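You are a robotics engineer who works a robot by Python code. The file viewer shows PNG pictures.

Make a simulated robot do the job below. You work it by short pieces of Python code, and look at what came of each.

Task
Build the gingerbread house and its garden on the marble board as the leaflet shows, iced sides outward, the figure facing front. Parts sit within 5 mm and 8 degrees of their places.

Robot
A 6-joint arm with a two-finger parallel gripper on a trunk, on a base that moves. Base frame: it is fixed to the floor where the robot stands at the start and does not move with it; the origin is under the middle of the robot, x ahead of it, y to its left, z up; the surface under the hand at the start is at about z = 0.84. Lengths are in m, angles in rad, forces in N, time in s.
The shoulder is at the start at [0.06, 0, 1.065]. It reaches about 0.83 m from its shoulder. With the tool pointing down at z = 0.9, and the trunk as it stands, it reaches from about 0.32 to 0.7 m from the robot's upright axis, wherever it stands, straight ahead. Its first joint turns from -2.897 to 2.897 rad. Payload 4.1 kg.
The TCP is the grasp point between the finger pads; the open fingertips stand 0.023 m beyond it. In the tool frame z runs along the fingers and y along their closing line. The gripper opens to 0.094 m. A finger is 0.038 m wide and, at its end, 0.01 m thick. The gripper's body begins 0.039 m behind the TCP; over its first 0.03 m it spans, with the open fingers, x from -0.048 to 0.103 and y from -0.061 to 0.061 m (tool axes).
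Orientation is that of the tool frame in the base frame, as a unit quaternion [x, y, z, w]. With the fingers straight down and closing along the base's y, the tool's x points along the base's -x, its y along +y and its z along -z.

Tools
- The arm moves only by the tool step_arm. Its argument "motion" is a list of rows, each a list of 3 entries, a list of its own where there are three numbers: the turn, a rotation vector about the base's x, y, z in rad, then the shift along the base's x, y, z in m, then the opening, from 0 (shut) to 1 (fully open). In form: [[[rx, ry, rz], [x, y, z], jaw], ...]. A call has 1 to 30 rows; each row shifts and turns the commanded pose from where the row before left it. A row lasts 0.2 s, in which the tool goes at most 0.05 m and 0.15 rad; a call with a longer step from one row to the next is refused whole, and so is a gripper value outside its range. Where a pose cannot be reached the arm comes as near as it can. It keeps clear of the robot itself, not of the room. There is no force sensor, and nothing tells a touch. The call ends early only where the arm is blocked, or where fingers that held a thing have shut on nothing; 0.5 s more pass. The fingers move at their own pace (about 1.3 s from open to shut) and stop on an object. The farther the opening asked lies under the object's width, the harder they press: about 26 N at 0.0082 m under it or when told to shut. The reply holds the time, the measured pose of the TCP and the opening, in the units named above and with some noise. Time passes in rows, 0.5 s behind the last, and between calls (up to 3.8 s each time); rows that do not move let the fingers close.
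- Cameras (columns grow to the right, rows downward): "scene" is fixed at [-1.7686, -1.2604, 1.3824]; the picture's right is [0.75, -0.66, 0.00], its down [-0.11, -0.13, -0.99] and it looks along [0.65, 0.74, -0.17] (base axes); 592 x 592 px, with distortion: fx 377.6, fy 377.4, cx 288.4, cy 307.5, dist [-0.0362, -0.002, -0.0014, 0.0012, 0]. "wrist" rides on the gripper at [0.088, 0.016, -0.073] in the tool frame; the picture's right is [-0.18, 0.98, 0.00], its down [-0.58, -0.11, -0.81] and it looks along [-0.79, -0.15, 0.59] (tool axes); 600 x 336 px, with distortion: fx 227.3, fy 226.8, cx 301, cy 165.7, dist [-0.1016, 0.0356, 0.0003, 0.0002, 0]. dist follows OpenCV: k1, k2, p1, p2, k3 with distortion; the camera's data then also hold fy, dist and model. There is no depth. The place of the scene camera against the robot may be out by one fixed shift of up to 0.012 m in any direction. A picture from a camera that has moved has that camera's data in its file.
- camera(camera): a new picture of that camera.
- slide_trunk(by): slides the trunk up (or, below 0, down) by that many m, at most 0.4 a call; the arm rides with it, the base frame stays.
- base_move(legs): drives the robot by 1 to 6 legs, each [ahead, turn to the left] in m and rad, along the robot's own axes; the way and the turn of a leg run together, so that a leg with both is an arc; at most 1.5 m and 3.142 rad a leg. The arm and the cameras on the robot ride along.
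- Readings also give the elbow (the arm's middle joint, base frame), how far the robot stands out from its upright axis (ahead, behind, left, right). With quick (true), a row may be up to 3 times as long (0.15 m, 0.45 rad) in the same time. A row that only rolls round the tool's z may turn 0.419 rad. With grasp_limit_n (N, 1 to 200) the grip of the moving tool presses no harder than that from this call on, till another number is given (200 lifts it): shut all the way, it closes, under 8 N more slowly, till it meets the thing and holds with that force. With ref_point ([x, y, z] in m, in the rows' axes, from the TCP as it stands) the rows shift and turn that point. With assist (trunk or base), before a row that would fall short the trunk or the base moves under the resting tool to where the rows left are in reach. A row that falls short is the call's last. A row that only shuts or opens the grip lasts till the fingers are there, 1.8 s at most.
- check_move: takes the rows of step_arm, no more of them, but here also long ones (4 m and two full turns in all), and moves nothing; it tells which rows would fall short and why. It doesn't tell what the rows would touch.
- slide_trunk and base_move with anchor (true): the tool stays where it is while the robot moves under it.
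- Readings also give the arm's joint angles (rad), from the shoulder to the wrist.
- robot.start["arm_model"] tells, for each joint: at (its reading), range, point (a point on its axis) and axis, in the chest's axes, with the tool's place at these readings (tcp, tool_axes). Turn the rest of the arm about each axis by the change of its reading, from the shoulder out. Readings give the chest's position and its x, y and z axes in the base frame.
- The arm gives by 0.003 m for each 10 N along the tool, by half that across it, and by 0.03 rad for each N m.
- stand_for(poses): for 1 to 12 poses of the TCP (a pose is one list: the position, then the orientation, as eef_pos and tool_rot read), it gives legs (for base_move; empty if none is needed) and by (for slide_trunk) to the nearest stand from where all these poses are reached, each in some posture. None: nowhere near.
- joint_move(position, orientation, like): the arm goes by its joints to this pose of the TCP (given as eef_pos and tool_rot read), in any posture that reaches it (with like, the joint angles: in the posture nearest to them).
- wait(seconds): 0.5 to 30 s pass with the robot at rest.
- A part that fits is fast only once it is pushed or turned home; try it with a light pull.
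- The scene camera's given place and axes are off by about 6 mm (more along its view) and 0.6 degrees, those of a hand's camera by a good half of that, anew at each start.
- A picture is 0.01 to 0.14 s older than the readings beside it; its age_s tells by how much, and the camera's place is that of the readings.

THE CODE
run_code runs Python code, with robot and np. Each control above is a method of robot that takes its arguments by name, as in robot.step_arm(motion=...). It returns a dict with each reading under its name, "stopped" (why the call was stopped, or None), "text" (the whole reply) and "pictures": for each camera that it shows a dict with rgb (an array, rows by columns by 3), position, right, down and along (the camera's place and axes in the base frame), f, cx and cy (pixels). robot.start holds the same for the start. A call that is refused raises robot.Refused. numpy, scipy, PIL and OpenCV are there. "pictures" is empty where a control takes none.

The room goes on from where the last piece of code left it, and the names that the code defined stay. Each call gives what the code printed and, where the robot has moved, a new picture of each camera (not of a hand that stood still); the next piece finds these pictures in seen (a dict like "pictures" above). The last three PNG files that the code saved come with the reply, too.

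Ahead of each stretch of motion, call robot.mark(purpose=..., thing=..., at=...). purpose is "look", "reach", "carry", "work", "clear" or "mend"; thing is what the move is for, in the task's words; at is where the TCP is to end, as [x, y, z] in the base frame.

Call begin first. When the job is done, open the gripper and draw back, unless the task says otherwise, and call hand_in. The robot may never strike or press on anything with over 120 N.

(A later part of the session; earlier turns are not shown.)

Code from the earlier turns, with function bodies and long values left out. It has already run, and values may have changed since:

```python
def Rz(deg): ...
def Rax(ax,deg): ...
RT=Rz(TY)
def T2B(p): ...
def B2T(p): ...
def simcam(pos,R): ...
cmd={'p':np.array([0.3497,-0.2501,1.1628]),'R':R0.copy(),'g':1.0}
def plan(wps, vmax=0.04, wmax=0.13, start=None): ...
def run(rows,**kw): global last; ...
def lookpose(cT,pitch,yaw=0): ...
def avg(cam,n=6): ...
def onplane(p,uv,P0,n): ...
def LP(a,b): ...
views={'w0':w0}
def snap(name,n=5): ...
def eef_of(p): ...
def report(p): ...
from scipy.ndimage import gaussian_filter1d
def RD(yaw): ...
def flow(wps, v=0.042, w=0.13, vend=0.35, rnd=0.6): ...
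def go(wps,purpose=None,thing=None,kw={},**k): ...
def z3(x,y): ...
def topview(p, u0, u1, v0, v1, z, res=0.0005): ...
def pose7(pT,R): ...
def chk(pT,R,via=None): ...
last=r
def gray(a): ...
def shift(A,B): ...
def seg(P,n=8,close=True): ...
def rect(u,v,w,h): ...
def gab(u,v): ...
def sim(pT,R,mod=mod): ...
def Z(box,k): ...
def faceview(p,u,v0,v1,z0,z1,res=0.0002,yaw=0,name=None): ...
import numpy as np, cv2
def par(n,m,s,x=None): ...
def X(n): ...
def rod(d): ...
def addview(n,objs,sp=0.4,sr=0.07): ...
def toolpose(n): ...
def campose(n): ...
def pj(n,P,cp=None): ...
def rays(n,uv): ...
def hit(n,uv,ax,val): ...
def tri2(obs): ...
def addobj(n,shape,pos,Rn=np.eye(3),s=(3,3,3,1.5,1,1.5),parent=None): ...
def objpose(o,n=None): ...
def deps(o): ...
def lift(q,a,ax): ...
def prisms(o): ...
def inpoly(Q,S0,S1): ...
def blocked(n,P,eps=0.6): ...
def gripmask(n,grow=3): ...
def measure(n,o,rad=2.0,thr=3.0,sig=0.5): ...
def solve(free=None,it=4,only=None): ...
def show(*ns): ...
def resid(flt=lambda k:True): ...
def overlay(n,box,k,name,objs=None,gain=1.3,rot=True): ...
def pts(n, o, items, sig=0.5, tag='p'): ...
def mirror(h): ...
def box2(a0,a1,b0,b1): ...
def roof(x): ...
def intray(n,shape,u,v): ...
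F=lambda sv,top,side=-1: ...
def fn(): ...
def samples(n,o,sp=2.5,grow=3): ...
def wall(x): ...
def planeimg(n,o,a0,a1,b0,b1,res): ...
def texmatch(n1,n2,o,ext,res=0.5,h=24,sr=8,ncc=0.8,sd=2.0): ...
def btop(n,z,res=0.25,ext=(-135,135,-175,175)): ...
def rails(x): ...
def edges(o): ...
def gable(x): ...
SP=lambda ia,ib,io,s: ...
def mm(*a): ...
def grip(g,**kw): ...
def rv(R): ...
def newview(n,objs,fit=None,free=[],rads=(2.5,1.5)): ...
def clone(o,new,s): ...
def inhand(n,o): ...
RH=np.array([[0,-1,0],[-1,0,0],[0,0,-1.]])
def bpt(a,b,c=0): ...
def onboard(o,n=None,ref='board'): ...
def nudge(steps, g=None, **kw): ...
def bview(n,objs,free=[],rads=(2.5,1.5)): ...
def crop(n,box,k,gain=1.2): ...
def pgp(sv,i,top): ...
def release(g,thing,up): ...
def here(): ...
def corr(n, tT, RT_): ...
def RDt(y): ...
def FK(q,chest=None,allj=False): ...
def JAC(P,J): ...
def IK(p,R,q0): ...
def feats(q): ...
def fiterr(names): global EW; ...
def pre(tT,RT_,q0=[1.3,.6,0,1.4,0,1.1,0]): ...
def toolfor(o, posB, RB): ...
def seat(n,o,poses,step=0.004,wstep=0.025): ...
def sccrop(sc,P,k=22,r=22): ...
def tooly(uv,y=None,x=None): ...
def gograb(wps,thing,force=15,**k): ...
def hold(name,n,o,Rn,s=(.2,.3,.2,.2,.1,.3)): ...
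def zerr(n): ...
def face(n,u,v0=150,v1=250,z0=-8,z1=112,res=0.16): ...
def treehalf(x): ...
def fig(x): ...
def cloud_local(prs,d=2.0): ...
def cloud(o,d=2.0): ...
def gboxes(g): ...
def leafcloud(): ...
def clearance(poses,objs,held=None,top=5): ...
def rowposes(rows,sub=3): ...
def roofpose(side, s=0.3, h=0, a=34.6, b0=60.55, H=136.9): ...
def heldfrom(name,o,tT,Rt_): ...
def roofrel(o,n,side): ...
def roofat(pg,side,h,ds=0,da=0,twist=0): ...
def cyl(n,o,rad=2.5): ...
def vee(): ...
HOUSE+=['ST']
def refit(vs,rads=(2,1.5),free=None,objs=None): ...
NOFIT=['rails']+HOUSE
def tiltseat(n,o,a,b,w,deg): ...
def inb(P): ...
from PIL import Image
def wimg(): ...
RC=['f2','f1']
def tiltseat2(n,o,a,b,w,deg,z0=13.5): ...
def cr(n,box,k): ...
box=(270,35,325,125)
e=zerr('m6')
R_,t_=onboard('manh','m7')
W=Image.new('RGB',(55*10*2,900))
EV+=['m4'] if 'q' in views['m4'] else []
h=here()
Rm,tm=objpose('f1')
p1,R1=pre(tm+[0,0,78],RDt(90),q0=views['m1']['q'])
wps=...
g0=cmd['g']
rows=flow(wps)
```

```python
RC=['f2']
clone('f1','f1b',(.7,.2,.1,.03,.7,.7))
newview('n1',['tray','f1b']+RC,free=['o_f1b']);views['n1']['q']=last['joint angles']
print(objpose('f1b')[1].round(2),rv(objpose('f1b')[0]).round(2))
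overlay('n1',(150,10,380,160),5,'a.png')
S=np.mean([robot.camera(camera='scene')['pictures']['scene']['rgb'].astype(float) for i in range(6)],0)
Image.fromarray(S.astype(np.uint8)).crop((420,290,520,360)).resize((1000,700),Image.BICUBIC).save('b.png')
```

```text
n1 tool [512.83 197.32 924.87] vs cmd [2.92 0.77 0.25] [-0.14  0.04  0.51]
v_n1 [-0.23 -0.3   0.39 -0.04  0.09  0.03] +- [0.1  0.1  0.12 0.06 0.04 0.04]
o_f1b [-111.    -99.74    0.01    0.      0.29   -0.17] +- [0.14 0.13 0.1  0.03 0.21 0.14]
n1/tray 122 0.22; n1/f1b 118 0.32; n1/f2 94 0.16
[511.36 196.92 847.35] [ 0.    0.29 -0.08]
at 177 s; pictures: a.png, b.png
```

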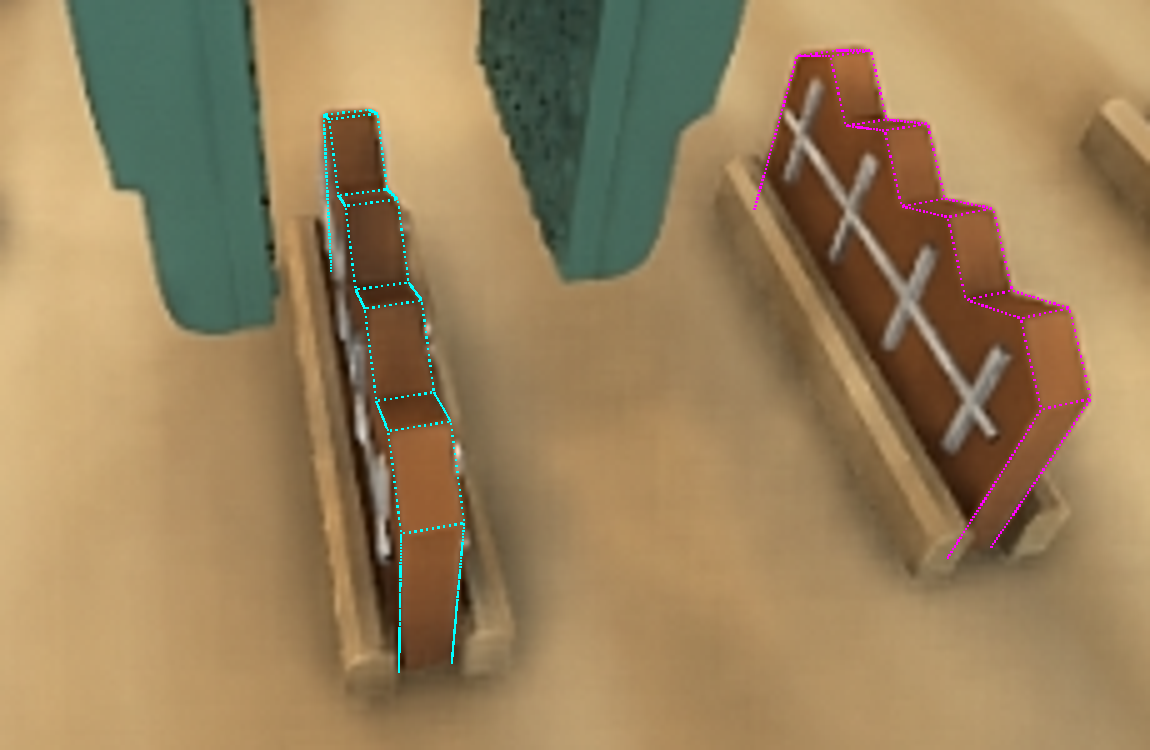

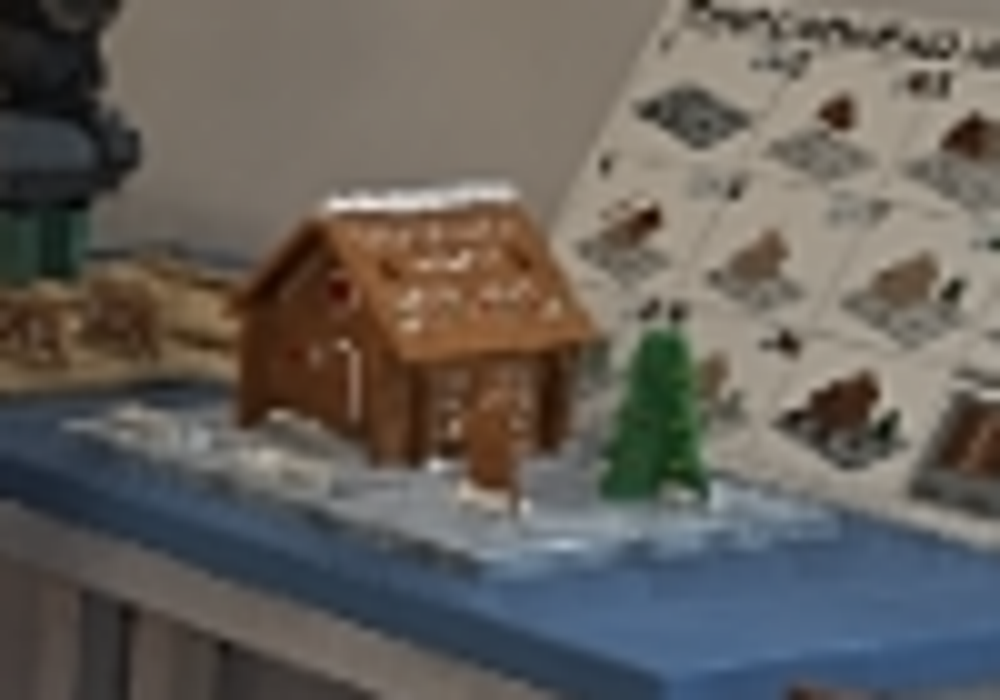

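```python
import cv2
K=np.array([[227.3,0,301],[0,226.8,165.7],[0,0,1]]);Dd=np.array([-0.1016,0.0356,0.0003,0.0002,0])
v=views['n1'];Rt=v['Rt'];Rc=Rt.T@np.c_[v['right'],v['down'],v['along']];c=np.array([88,16,-73.])
print(Rc.round(2))
def ray(px):
    q=cv2.undistortPoints(np.array([[px]],float),K,Dd)[0,0];return Rc@np.r_[q,1]
for px in [(160,215),(447,193)]:
    d=ray(px);print(px,(c+d*(-39-c[2])/d[2]).round(1))
for px in [(140,273),(470,258),(143,279),(473,266),(118,334),(493,334)]:
    d=ray(px);print(px,[(c+d*(x-c[0])/d[0]).round(1) for x in (20,25,30)])
Image.fromarray(S.astype(np.uint8)).crop((390,250,470,340)).resize((800,900),Image.BICUBIC).save('b.png')
```

```text
[[-0.18 -0.58 -0.79]
 [ 0.98 -0.11 -0.15]
 [ 0.   -0.81  0.59]]
(160, 215) [ 20.9 -51.4 -39. ]
(447, 193) [ 19.7  50.2 -39. ]
(140, 273) [array([ 20. , -51.8, -59.7]), array([ 25. , -46.9, -60.7]), array([ 30. , -41.9, -61.7])]
(470, 258) [array([ 20. ,  49.2, -59. ]), array([ 25. ,  46.7, -60. ]), array([ 30. ,  44.3, -61.1])]
(143, 279) [array([ 20. , -49.8, -61.6]), array([ 25. , -44.9, -62.4]), array([ 30. , -40.1, -63.3])]
(473, 266) [array([ 20. ,  49.1, -61.1]), array([ 25. ,  46.7, -61.9]), array([ 30. ,  44.3, -62.8])]
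(118, 334) [array([ 20. , -51.5, -76.4]), array([ 25. , -46.5, -76.1]), array([ 30. , -41.5, -75.9])]
(493, 334) [array([ 20. ,  47.4, -75.4]), array([ 25. ,  45.1, -75.3]), array([ 30. ,  42.8, -75.1])]
at 177 s; pictures: b.png
```

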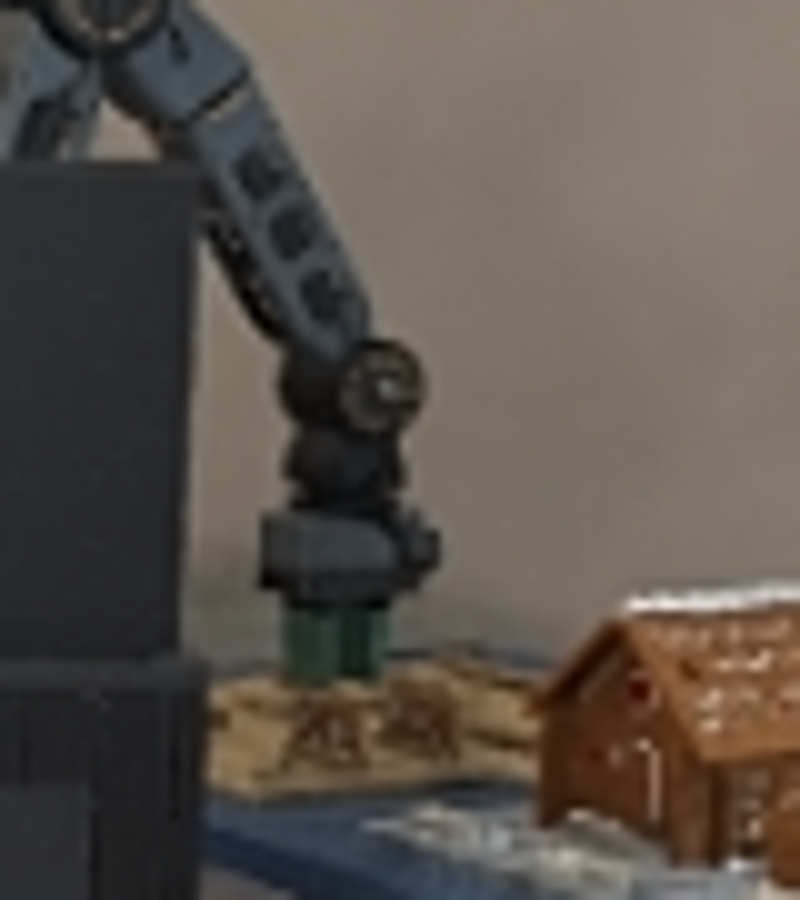

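```python
p,R=corr('n1',[511.5,197.0,887.0],RDt(90))
r=gograb([(p+mm([0,0,22]),R,0.28,0.02),(p,R,0.28,0.018)],'first fence')
```

```text
4 rows
t 180.6 T pos [0.5118 0.1962 0.8872] err mm [3.2 0.  0.5] rot err deg [-0.24  0.11  0.69] grip 0.0065 stopped None
at 181 s; pictures: scene, wrist
```

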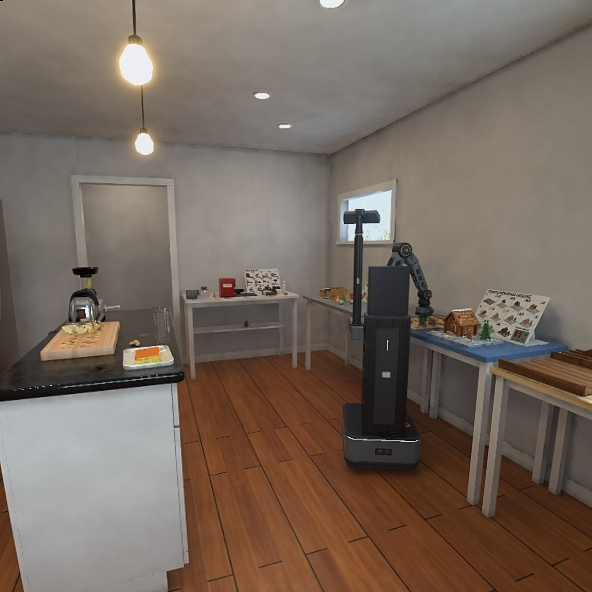

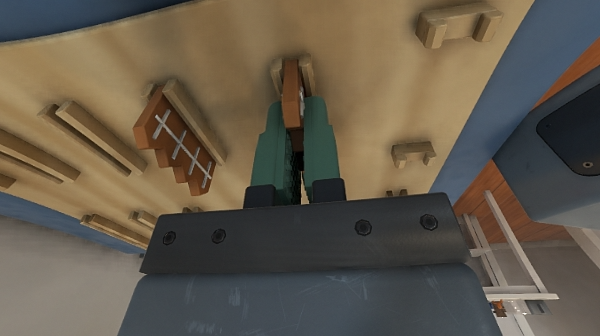

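```python
clone('f1b','f1c',(.8,.2,.1,.05,.8,.8))
newview('n2',['tray','f1c']+RC,free=['o_f1c']);views['n2']['q']=last['joint angles']
hold('f1h','n2','f1c',RH);show('o_f1h')
overlay('n2',(240,40,380,190),7,'a.png')
EV+=['m3','n1'];fiterr(EV)
h=here()
tt,RR_=toolfor('f1h',[-100.3-1.5,1.7-2,21],rod([-5,0,0]))
p1,R1=pre(tt,RR_,q0=last['joint angles']);print(tt,p1*1e3)
wps=[(mm(h+[0,0,22]),None,None,0.02),(mm(h+[-12,-14,52]),None,None),(mm([412,45,950]),RD(90),None),(mm([408,-110,948]),R1,None),(p1+mm([-2,2,18]),R1,None),(p1,R1,None,0.02)]
rows=flow(wps);print(len(rows));ps=rowposes(rows);clearance(ps[8:],HOUSE+['TA','TB','leaf','tray','rails','MAN']+RC,held='f1h',top=10);print(robot.check_move(motion=rows[:30])['text'])
t_,R_=toolfor('f1h',[-100.3,3,7],rod([-5,0,0]));clearance([(t_,R_,7)],HOUSE+['MAN','rails'],top=6)
```

```text
n2 tool [511.5  195.92 887.38] vs cmd [ 2.92 -0.31  0.63] [-0.23  0.11  0.57]
v_n2 [-0.34 -0.63  0.09  0.04  0.07 -0.01] +- [0.08 0.09 0.08 0.06 0.03 0.05]
o_f1c [-111.03  -99.75    0.01    0.      0.3    -0.25] +- [0.4  0.2  0.1  0.05 0.4  0.7 ]
n2/tray 107 0.17; n2/f1c 55 0.17; n2/f2 121 0.21
o_f1h [-1.04  0.11 40.03 -0.22 -0.09  0.21] +- 0
[ 421.3227 -146.1684  915.9044] [ 419.1258 -146.3257  915.0831]
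13
31 poses; [(('held', 'rails'), (6.5, 30)), (('rail', 'RR2'), (15.4, 30)), (('house', 'RR2'), (15.4, 30)), (('house', 'RL'), (23.5, 24)), (('rail', 'RL'), (23.7, 23)), (('wrist', 'RR2'), (24.0, 30)), (('tip1', 'rails'), (24.5, 30)), (('tip-1', 'rails'), (24.6, 30)), (('house', 'ST'), (25.7, 25)), (('rail', 'ST'), (27.4, 24))]
every row is in reach
1 poses; [(('tip1', 'rails'), (11.4, 0)), (('tip-1', 'rails'), (11.4, 0)), (('rail', 'RR2'), (11.9, 0)), (('house', 'RR2'), (12.0, 0)), (('rail', 'WR'), (16.3, 0)), (('wrist', 'RR2'), (20.1, 0))]
at 181 s; pictures: scene, wrist, a.png
```

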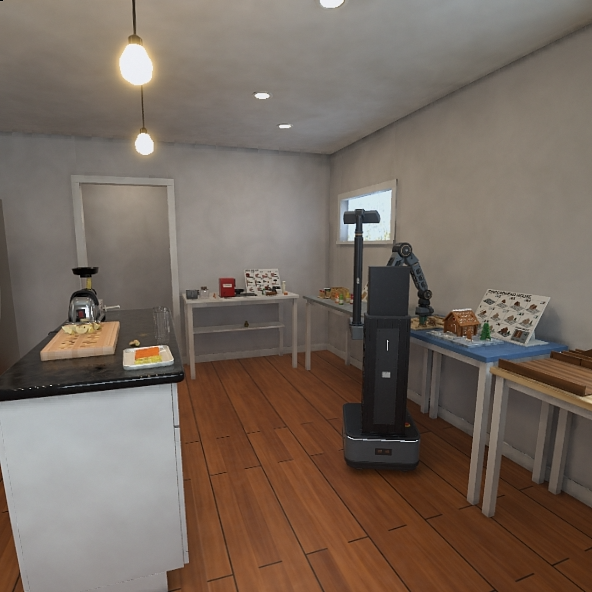

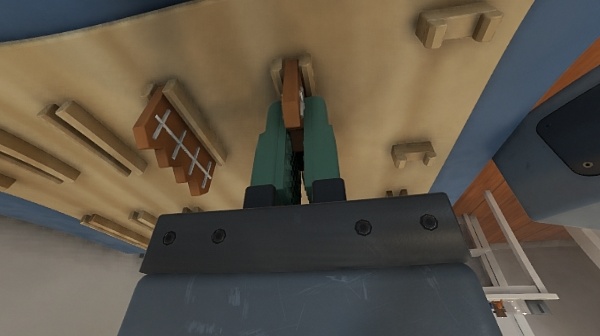

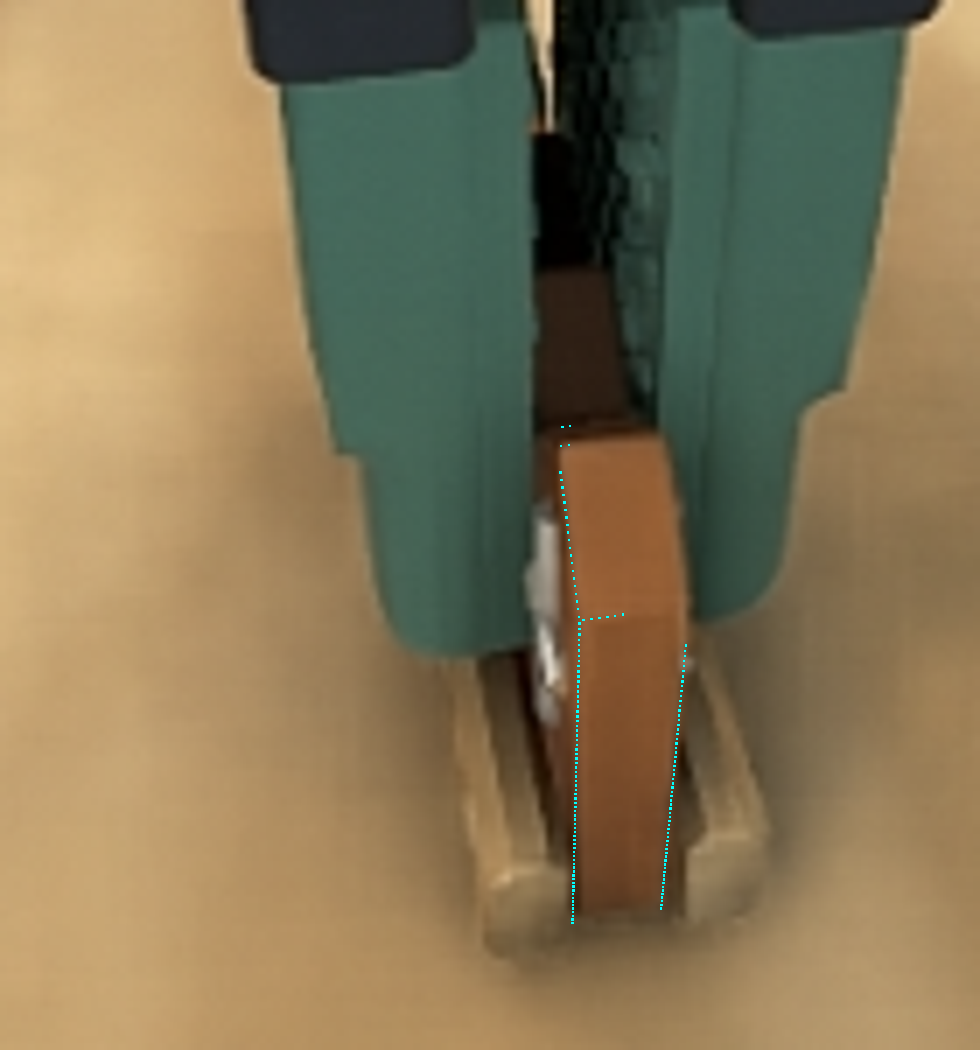

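```python
r=go(wps,'carry','first fence')
```

```text
13 rows
t 183.8 T pos [ 0.4212 -0.1463  0.9173] err mm [2.  0.  2.2] rot err deg [ 0.13 -0.23  0.52] grip 0.0065 stopped None
at 184 s; pictures: scene, wrist
```

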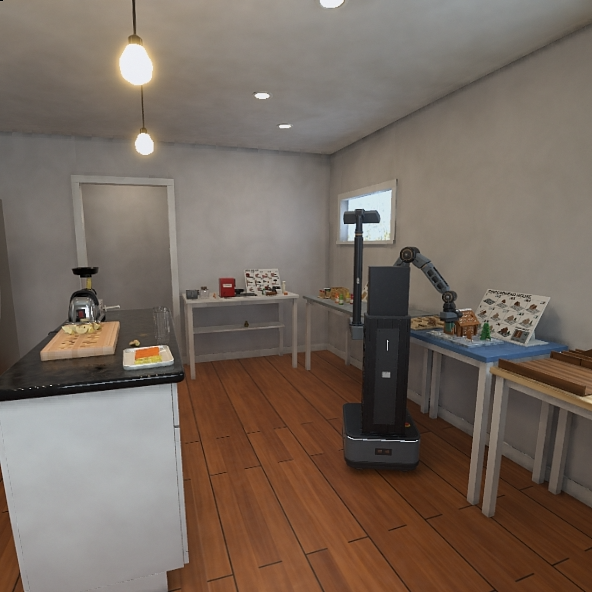

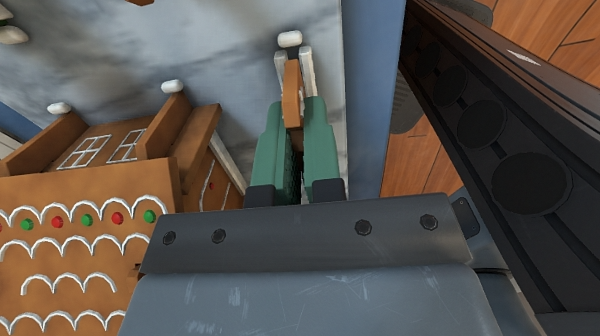

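```python
def fview(n,objs,free=[],rads=(3,2,1.5)):
    snap(n); addview(n,objs); old=list(NOFIT); NOFIT[:]=['rails','ST']
    try: refit([n],rads,free=['v_'+n]+free)
    finally: NOFIT[:]=old
    R,t=toolpose(n); print(n,'tool',t.round(2),'vs cmd',(t-B2T(cmd['p'])*1e3).round(2),rv(R@(RT.T@cmd['R']).T).round(2)); show('v_'+n,*free); resid(lambda k:n in k)
fview('n3',['board','rails','f1h','MAN']+HOUSE,free=['o_f1h','o_MAN']);views['n3']['q']=last['joint angles']
R_,t_=onboard('f1h','n3');print('fence',t_.round(2),rv(R_).round(2))
overlay('n3',(255,20,345,130),9,'a.png');overlay('n3',(0,0,400,336),3,'b.png')
```

```text
n3 tool [ 421.79 -145.49  916.92] vs cmd [2.67 0.84 1.83] [ 0.16 -0.22  0.55]
v_n3 [ 0.08  0.74 -0.84 -0.01  0.03  0.07] +- [0.09 0.12 0.11 0.06 0.04 0.04]
o_f1h [-1.14  0.04 39.96 -0.23 -0.08 -0.01] +- [0.15 0.14 0.19 0.17 0.1  0.26]
o_MAN [ -55.31 -100.15    0.83    0.03    0.42    0.05] +- [0.62 0.24 0.66 0.29 0.98 0.89]
n3/board 45 0.21; n3/f1h 61 0.24; n3/MAN 9 0.09; n3/B4 56 0.49; n3/Fr4 88 0.18; n3/WR 140 0.31; n3/RR2 43 0.24
fence [-101.13    0.6    22.07] [-4.85 -0.17  0.22]
at 184 s; pictures: a.png, b.png
```

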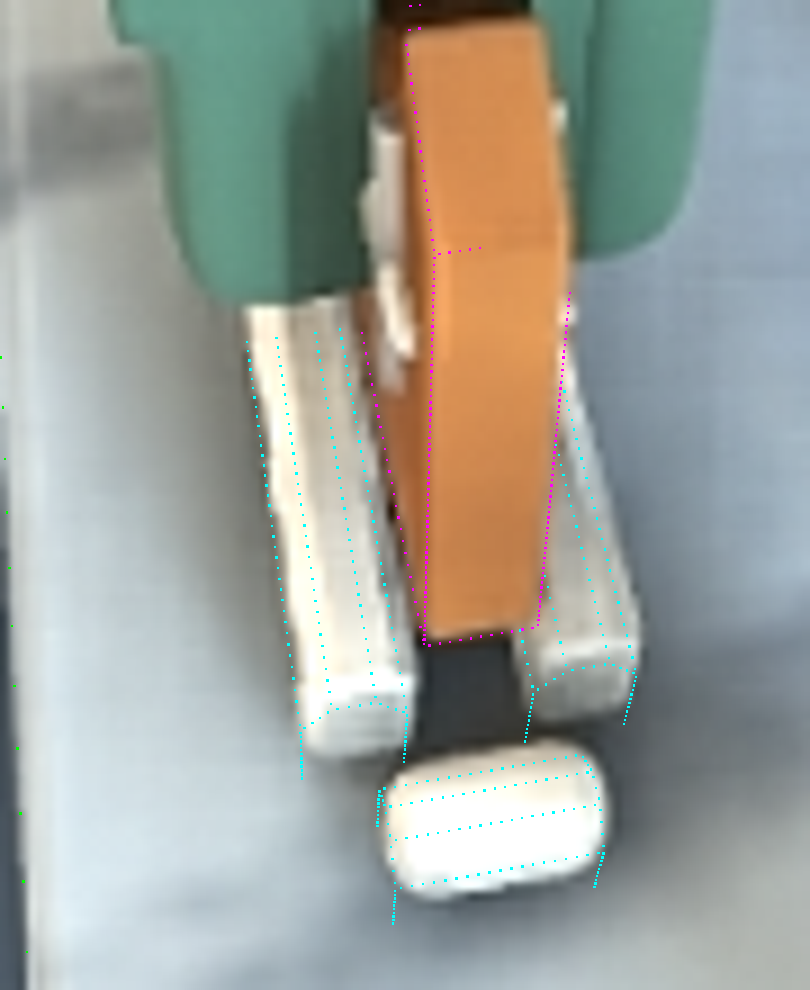

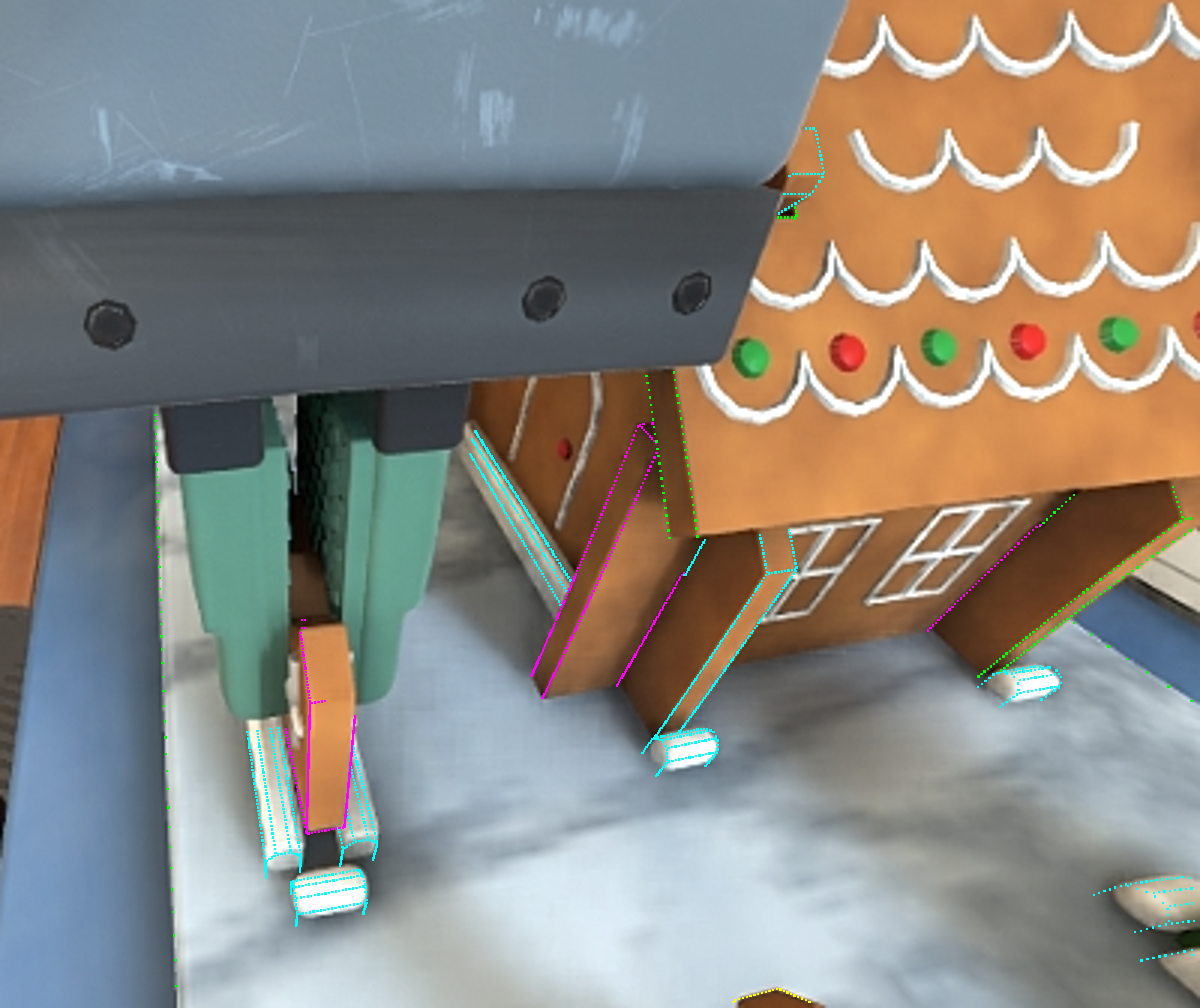

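```python
from scipy.ndimage import map_coordinates
def stopprof(n,a,b,z=4.0):
    Rb,tb=objpose('board');bs=np.arange(-8,8.01,0.1);im=views[n]['rgb'].astype(float)[...,0]
    pr=0
    for da in (-2,-1,0,1,2):
        P=np.c_[np.full_like(bs,a+da),b+bs,np.full_like(bs,z)]@Rb.T+tb; q=np.array(pj(n,P))
        pr=pr+map_coordinates(im,[q[:,1],q[:,0]],order=3)/5
    g=np.gradient(gaussian_filter1d(pr,2));i=np.argmax(g[:80]);j=80+np.argmin(g[80:])
    print(n,'edges',round(b+bs[i],2),round(b+bs[j],2),'mid',round(b+(bs[i]+bs[j])/2,2))
for z in (4,6):
    for n in ('m3','m4','m5','m7'): stopprof(n,-55.35,-127,z)
    for n in ('n3','m4','m7'): stopprof(n,-100.1,-35.1,z)
    for n in ('m3','m4','m7'): stopprof(n,-100.1,38.5,z)
    print()
# where the near bottom corner of the held part shows, relative to the model
def cornerprof(n,o,w):
    R,t=objpose(o,n);bs=np.arange(-3,3.01,0.05);im=views[n]['rgb'].astype(float)[...,0];pr=0
    for da in (-1.5,0,1.5):
        P=np.c_[np.full_like(bs,da),-w+bs,0*bs]@R.T+t;q=np.array(pj(n,P));pr=pr+map_coordinates(im,[q[:,1],q[:,0]],order=3)/3
    g=np.gradient(gaussian_filter1d(pr,3));print(n,o,'near corner at',round(-w+bs[np.argmax(g)],2))
cornerprof('m4','manh',22);cornerprof('n3','f1h',31.7)
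```

```text
m3 edges -129.8 -121.7 mid -125.75
m4 edges -129.7 -121.5 mid -125.6
m5 edges -130.0 -121.2 mid -125.6
m7 edges -130.1 -121.5 mid -125.8
n3 edges -38.1 -29.9 mid -34.0
m4 edges -38.5 -27.5 mid -33.0
m7 edges -38.5 -27.5 mid -33.0
m3 edges 38.4 45.3 mid 41.85
m4 edges 34.6 46.0 mid 40.3
m7 edges 34.7 46.5 mid 40.6

m3 edges -130.3 -122.3 mid -126.3
m4 edges -130.3 -122.2 mid -126.25
m5 edges -130.9 -122.3 mid -126.6
m7 edges -131.1 -122.5 mid -126.8
n3 edges -38.7 -30.6 mid -34.65
m4 edges -40.2 -29.3 mid -34.75
m7 edges -40.8 -28.9 mid -34.85
m3 edges 38.4 42.5 mid 40.45
m4 edges 38.4 43.3 mid 40.85
m7 edges 38.4 45.1 mid 41.75

m4 manh near corner at -21.55
n3 f1h near corner at -31.4
at 184 s; pictures: none, as the robot has not moved
```

```python
def fenceseat(n,o,a,b,thing):
    Rm=rod([-5,0,0]);I=np.eye(3)
    tt,_=toolfor(o,[a,b,0.2],I);robot.mark(purpose='carry',thing=thing,at=T2B(mm(tt)).round(4).tolist())
    seat(n,o,[([a,b-2,16],Rm),([a,b-2,7.7],Rm),([a,b+1.1,7.2],Rm),([a,b+.9,4.2],I)],step=0.0045,wstep=0.035)
    e=zerr(n);print(e.round(2))
    if e[2]<2.2:
        seat(n,o,[([a,b+.2,0.1],I)],step=0.003);print(zerr(n).round(2))
fenceseat('n3','f1h',-100.15,2.0,'first fence')
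```

```text
t 186.2 T pos [ 0.4227 -0.1482  0.8985] err mm [ 2.5 -0.8  1.2] rot err deg [ 0.05 -0.27  0.53] grip 0.0065 stopped None
[-0.16 -1.67 -0.6 ]
t 186.9 T pos [ 0.4218 -0.1479  0.8956] err mm [1.6 0.2 2.4] rot err deg [ 0.21 -0.24  0.53] grip 0.0065 stopped None
[-1.08 -0.59  0.6 ]
at 187 s; pictures: scene, wrist
```

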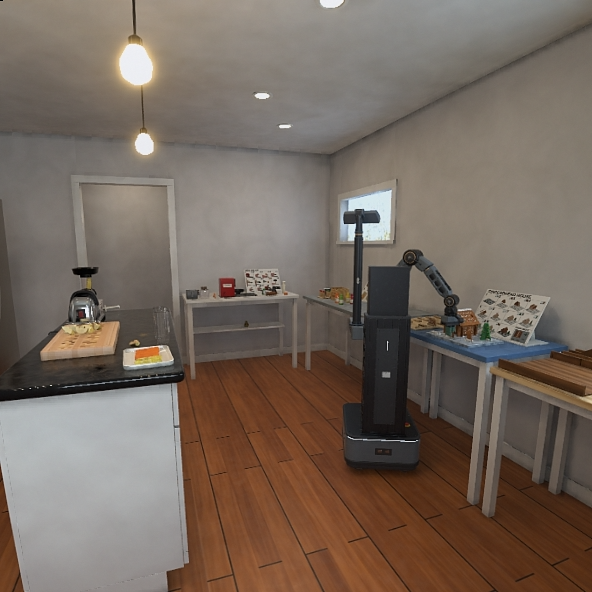

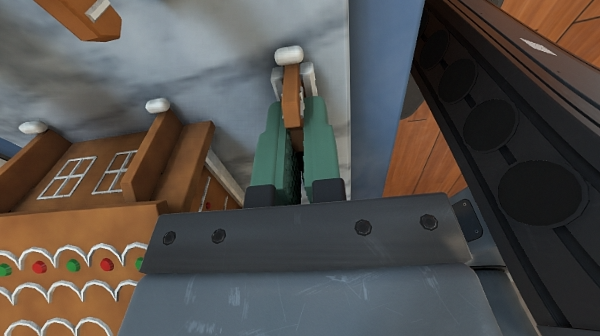

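```python
clone('f1h','f1h2',(.5,.2,1.,.3,2,.3))
fview('n4',['board','rails','f1h2','MAN']+HOUSE,free=['o_f1h2','o_MAN'])
R_,t_=onboard('f1h2','n4');print('fence',t_.round(2),rv(R_).round(2))
addobj('F1','fence',t_,s=(.7,.7,.7,.3,1.5,1),parent='board')
box=(265,25,325,140);W=Image.new('RGB',(60*8*2,115*8));W.paste(cr('n3',box,8),(0,0));W.paste(cr('n4',box,8),(480,0));W.save('a.png')
overlay('n4',(0,0,400,336),3,'b.png')
h=here();Rm,tm=objpose('f2')
p1,R1=pre(tm+[0,0,78],RDt(90),q0=views['n1']['q']);print(h,p1*1e3)
wps=[(mm(h+[0,0,34]),None,0.3,0.024),(mm([411,h[1]+35,952]),RD(90),0.3),(mm([410,75,960]),RD(90),0.3),(mm([470,150,965]),RD(90),0.3),(p1+mm([-14,-6,28]),R1,0.3),(p1,R1,0.3,0.025)]
g0=cmd['g'];cmd['g']=0.3
rows=flow(wps);print(len(rows));clearance(rowposes(rows),HOUSE+['TA','TB','leaf','tray','MAN']+RC,top=12);clearance(rowposes(rows),['F1'],top=3)
cmd['g']=g0
```

```text
n4 tool [ 423.08 -147.69  895.61] vs cmd [2.86 0.42 2.45] [ 0.25 -0.28  0.61]
v_n4 [ 0.68 -0.02 -0.16  0.05  0.05  0.08] +- [0.09 0.1  0.12 0.06 0.05 0.03]
o_f1h2 [-1.14  0.17 40.47 -0.26 -0.67 -0.01] +- [0.41 0.13 0.88 0.27 1.23 0.25]
o_MAN [ -55.52 -100.28    1.86    0.05    0.89    1.61] +- [0.42 0.21 0.45 0.27 0.46 0.55]
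n4/board 44 0.19; n4/f1h2 55 0.17; n4/MAN 38 0.28; n4/B4 39 0.63; n4/Fr4 93 0.14; n4/WR 132 0.28; n4/RR2 7 0.55
fence [-100.05    1.83    0.2 ] [ 0.67 -0.04  0.05]
[ 420.2225 -148.1035  893.1611] [583.5725 196.4784 924.5881]
15
45 poses; [(('rail', 'RR2'), (14.1, 0)), (('house', 'RR2'), (14.1, 2)), (('tip-1', 'f2'), (14.9, 44)), (('rail', 'WR'), (16.2, 0)), (('tip1', 'f2'), (17.4, 44)), (('wrist', 'RR2'), (22.0, 0)), (('rail', 'RL'), (22.5, 8)), (('house', 'RL'), (23.2, 7)), (('house', 'ST'), (24.8, 7)), (('rail', 'ST'), (25.8, 7)), (('house', 'WR'), (27.9, 0)), (('wrist', 'ST'), (30.4, 3))]
45 poses; [(('tip-1', 'F1'), (6.8, 4)), (('fin-1', 'F1'), (7.7, 0)), (('tip1', 'F1'), (13.5, 0))]
at 187 s; pictures: a.png, b.png
```

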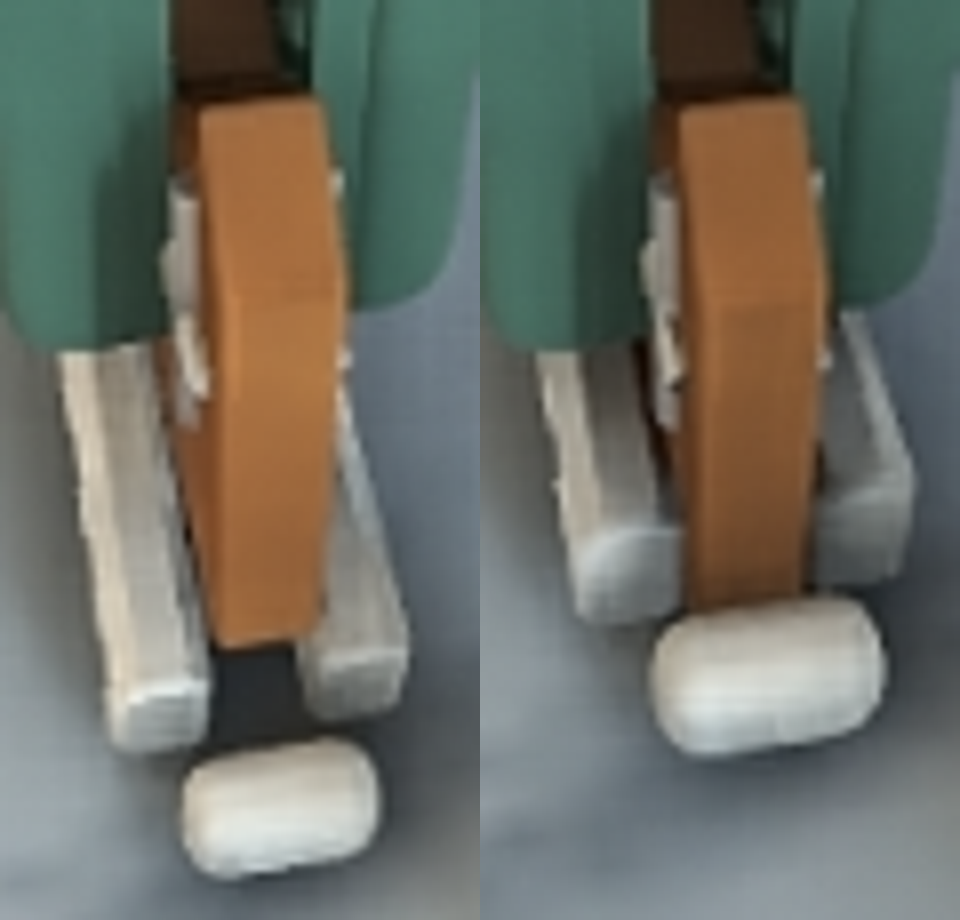

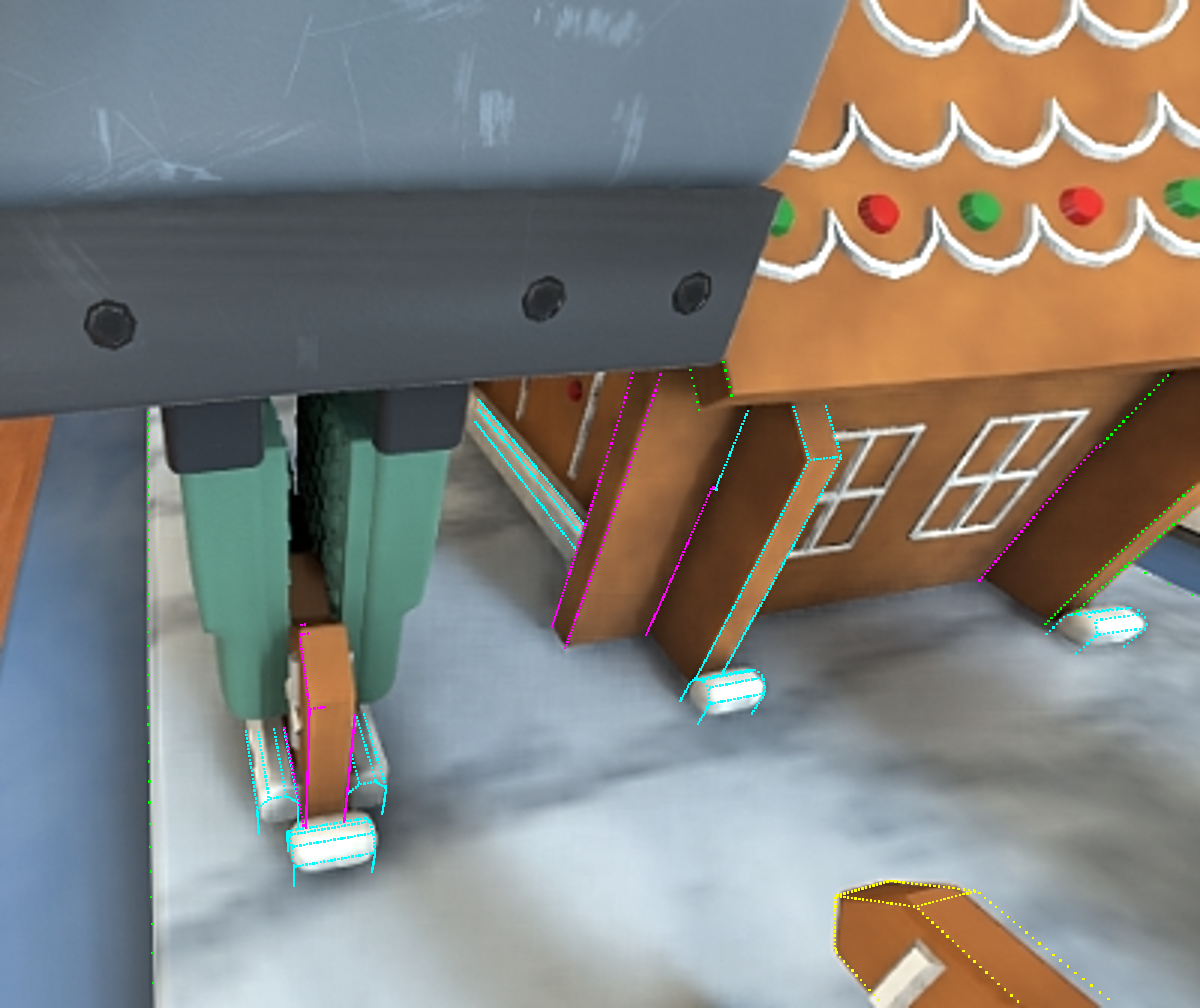

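```python
release(0.3,'first fence',(0,0,34))
r=go(wps,'reach','second fence')
```

```text
t 187.8 T pos [ 0.421  -0.1501  0.8947] err mm [ 0.8 -2.   1.5] rot err deg [ 0.11 -0.17  0.53] grip 0.0282 stopped None
15 rows
t 191.3 T pos [0.5831 0.1967 0.9272] err mm [-0.5  0.2  2.6] rot err deg [-0.07 -0.14  0.67] grip 0.0282 stopped None
at 191 s; pictures: scene, wrist
```

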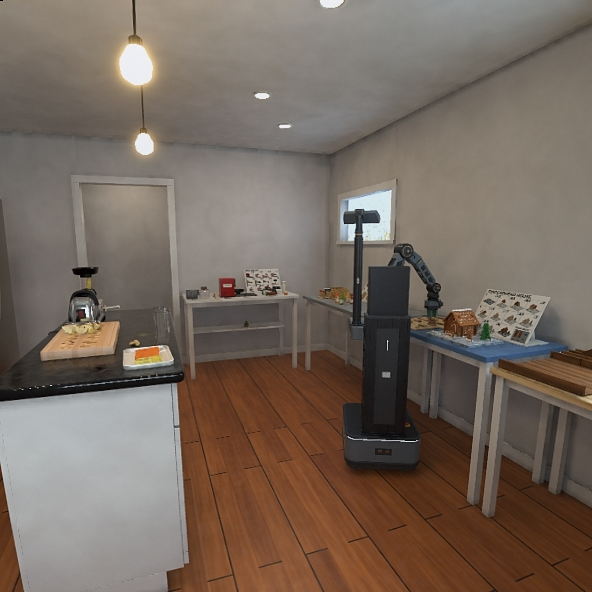

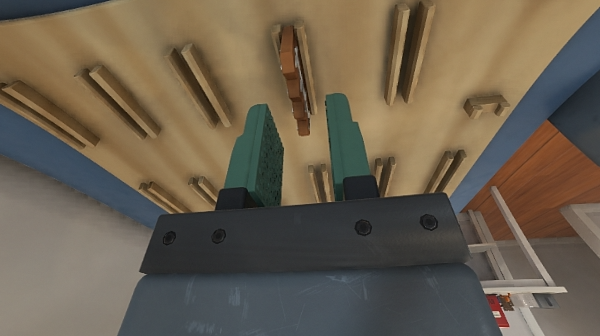

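```python
RC=[]
clone('f2','f2b',(.7,.2,.1,.03,.7,.7))
newview('k1',['tray','f2b'],free=['o_f2b']);views['k1']['q']=last['joint angles']
print(objpose('f2b')[1].round(2),rv(objpose('f2b')[0]).round(2))
overlay('k1',(230,10,380,160),6,'a.png')
```

```text
k1 tool [582.79 197.16 927.42] vs cmd [-0.78  0.68  2.83] [-0.02 -0.05  0.62]
v_k1 [-0.8   0.44  0.53  0.03  0.13  0.05] +- [0.29 0.14 0.16 0.06 0.05 0.05]
o_f2b [-37.02 -99.97   0.02   0.     0.02   0.24] +- [0.28 0.15 0.1  0.03 0.23 0.15]
k1/tray 123 0.13; k1/f2b 122 0.40
[585.35 196.8  847.35] [0.   0.02 0.33]
at 191 s; pictures: a.png
```

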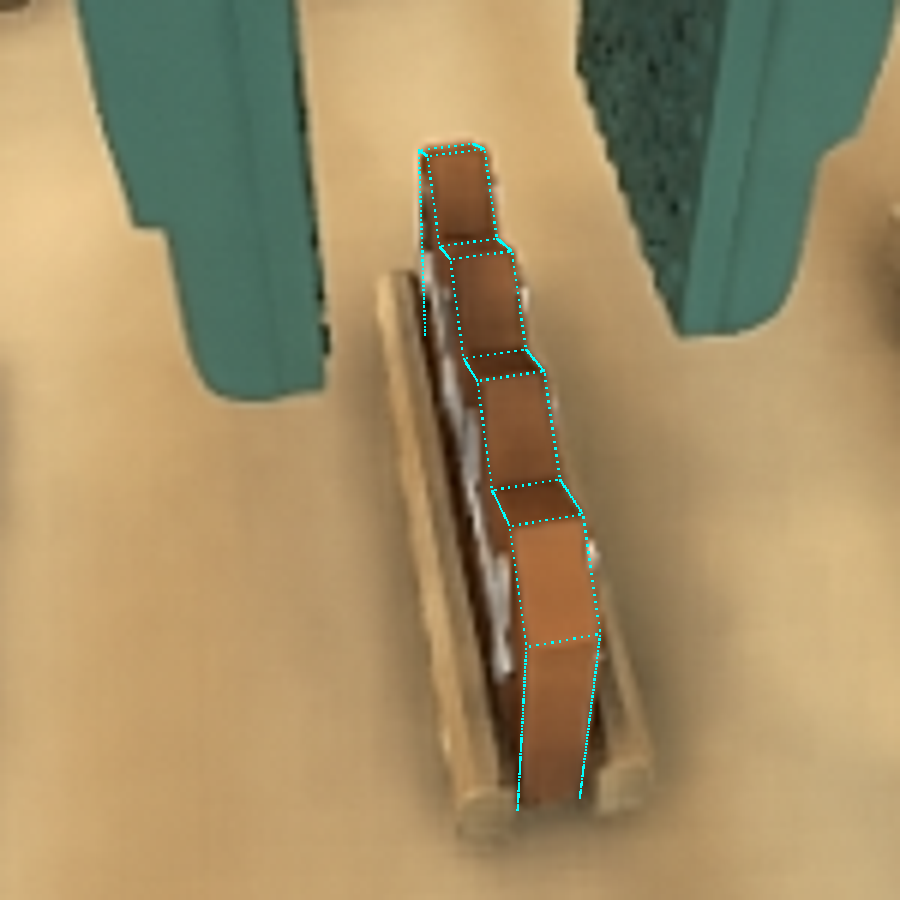

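```python
p,R=corr('k1',[585.2,197.0,887.6],RDt(90.2))
r=gograb([(p+mm([0,0,22]),R,0.28,0.02),(p,R,0.28,0.018)],'second fence')
```

```text
4 rows
t 194.0 T pos [0.5856 0.1945 0.8859] err mm [-0.4 -1.8  1.1] rot err deg [-0.12  0.42  0.43] grip 0.0063 stopped None
at 194 s; pictures: scene, wrist
```

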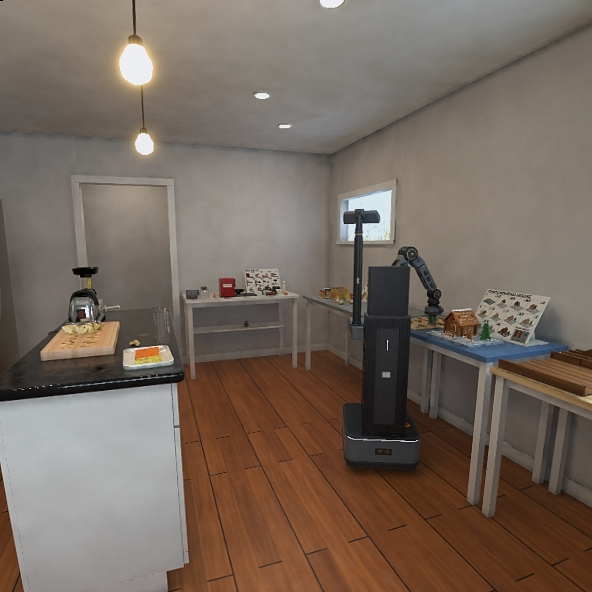

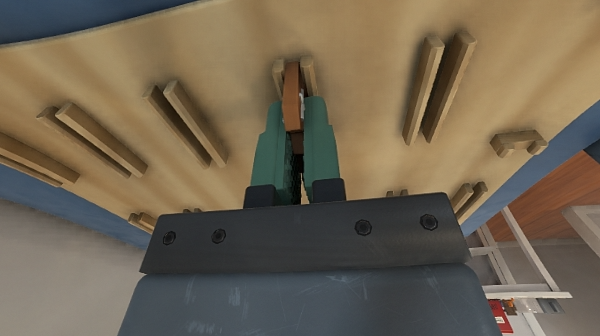

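```python
clone('f2b','f2c',(.8,.2,.1,.05,.8,.8))
newview('k2',['tray','f2c'],free=['o_f2c']);views['k2']['q']=last['joint angles']
hold('f2h','k2','f2c',RH);show('o_f2h')
overlay('k2',(240,40,380,190),7,'a.png')
EV+=['n3','k1'];fiterr(EV)
h=here()
tt,RR_=toolfor('f2h',[-100.2-1.5,118.6-2,21],rod([-5,0,0]))
p1,R1=pre(tt,RR_,q0=last['joint angles']);print(tt,p1*1e3)
wps=[(mm(h+[0,0,22]),None,None,0.02),(mm(h+[-22,-8,52]),None,None),(mm([415,125,950]),RD(90),None),(mm([408,5,948]),R1,None),(p1+mm([-2,2,18]),R1,None),(p1,R1,None,0.02)]
rows=flow(wps);print(len(rows));ps=rowposes(rows);clearance(ps[8:],HOUSE+['TA','TB','leaf','tray','rails','MAN','F1'],held='f2h',top=12);print(robot.check_move(motion=rows[:30])['text'])
for pb,Rr in (([-100.2,120,7],rod([-5,0,0])),([-100.2,119,0],np.eye(3))):
    t_,R_=toolfor('f2h',pb,Rr);clearance([(t_,R_,7)],HOUSE+['MAN','rails','F1'],top=6)
```

```text
k2 tool [586.23 195.83 886.19] vs cmd [ 0.24 -0.48  1.43] [-0.1   0.43  0.44]
v_k2 [-0.04  0.32  0.08  0.02  0.01  0.01] +- [0.31 0.1  0.16 0.06 0.04 0.06]
o_f2c [-37.03 -99.97   0.02   0.     0.4    0.24] +- [0.46 0.2  0.1  0.05 0.41 0.7 ]
k2/tray 112 0.11; k2/f2c 49 0.09
o_f2h [-1.03  0.56 38.84  0.08 -0.08 -0.32] +- 0
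[421.9793 -29.3681 914.7205] [420.0261 -29.6322 913.8504]
12
28 poses; [(('held', 'rails'), (6.4, 27)), (('rail', 'RL'), (15.3, 27)), (('house', 'RL'), (16.5, 27)), (('tip1', 'rails'), (23.3, 27)), (('tip-1', 'rails'), (23.3, 27)), (('rail', 'WL'), (25.3, 27)), (('wrist', 'RL'), (31.7, 27)), (('wrist', 'ST'), (34.4, 27)), (('rail', 'Fr4'), (36.3, 27)), (('house', 'Fr4'), (36.3, 27)), (('house', 'ST'), (36.5, 27)), (('wrist', 'RR2'), (37.3, 27))]
would fall short: row 7 (row 7: joint 3 at its end (1 is at the shoulder); short by 0.012 m and 0.0 rad; another posture of the arm reaches the last pose; with assist the robot looks for a place from which the rows are in reach)
1 poses; [(('tip1', 'rails'), (10.2, 0)), (('tip-1', 'rails'), (10.2, 0)), (('rail', 'RL'), (11.6, 0)), (('house', 'RL'), (11.8, 0)), (('rail', 'WL'), (13.5, 0)), (('wrist', 'RL'), (24.7, 0))]
1 poses; [(('tip1', 'rails'), (4.8, 0)), (('tip-1', 'rails'), (4.8, 0)), (('rail', 'WL'), (10.6, 0)), (('rail', 'RL'), (11.5, 0)), (('house', 'RL'), (11.7, 0)), (('wrist', 'RL'), (20.0, 0))]
at 194 s; pictures: scene, wrist, a.png
```

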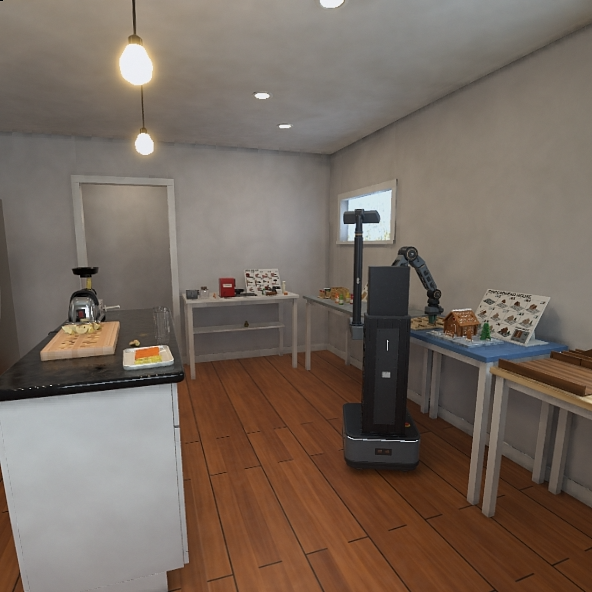

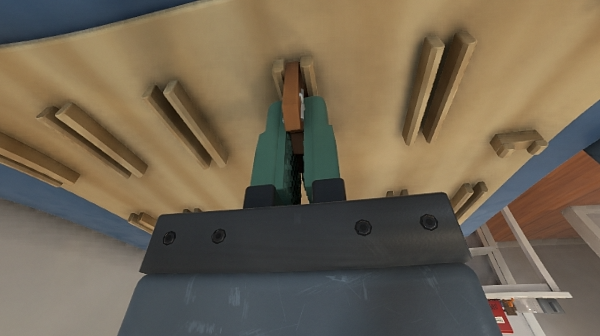

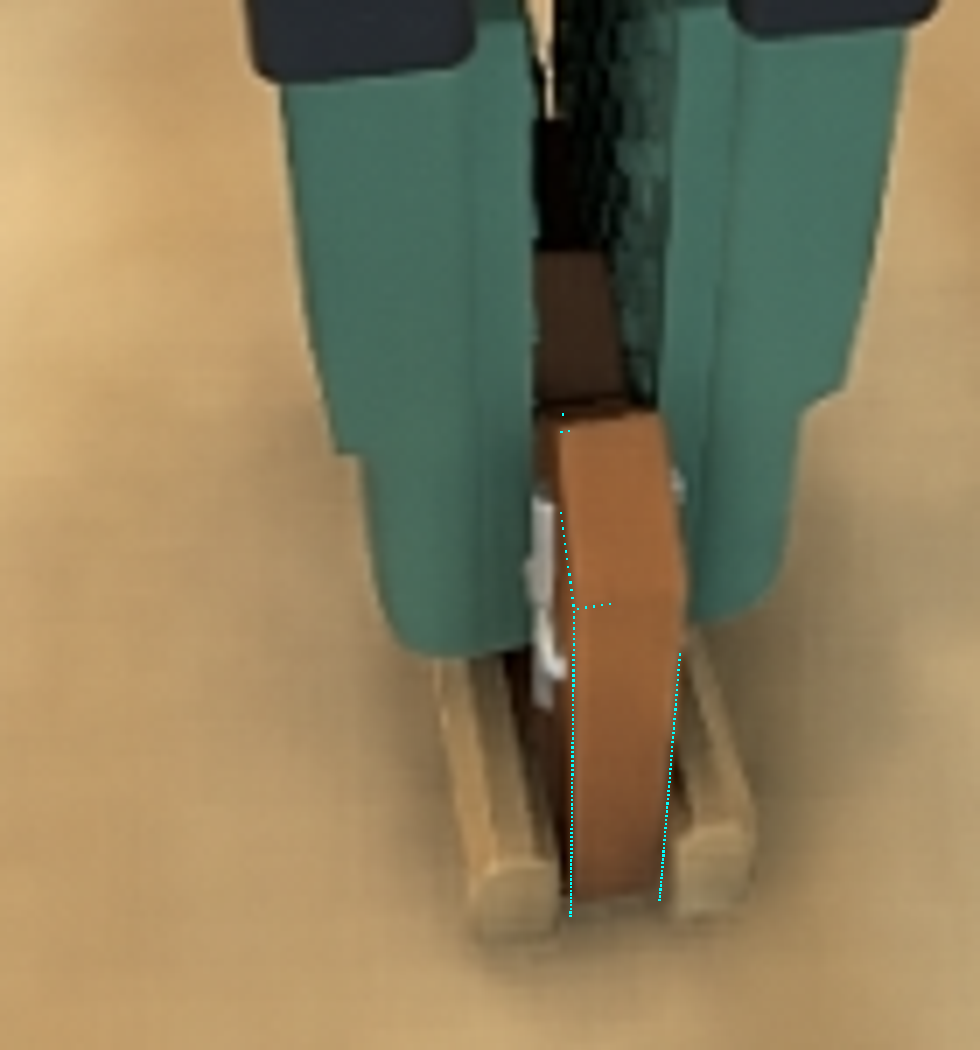

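```python
wps=[(mm(h+[0,0,22]),None,None,0.02),(mm(h+[-20,-14,52]),None,None),(mm([428,62,950]),RD(90),None),(p1+mm([-6,14,28]),R1,None),(p1+mm([-1,1,12]),R1,None,0.025),(p1,R1,None,0.02)]
rows=flow(wps);ps=rowposes(rows);clearance(ps[6:],HOUSE+['TA','TB','leaf','tray','rails','MAN','F1'],held='f2h',top=8);print(robot.check_move(motion=rows[:30])['text'])
```

```text
27 poses; [(('held', 'rails'), (6.4, 26)), (('rail', 'RL'), (15.3, 26)), (('house', 'RL'), (16.5, 26)), (('tip1', 'rails'), (23.3, 26)), (('tip-1', 'rails'), (23.3, 26)), (('rail', 'WL'), (25.3, 26)), (('wrist', 'RL'), (31.7, 26)), (('wrist', 'ST'), (34.4, 26))]
every row is in reach
at 194 s; pictures: scene, wrist
```

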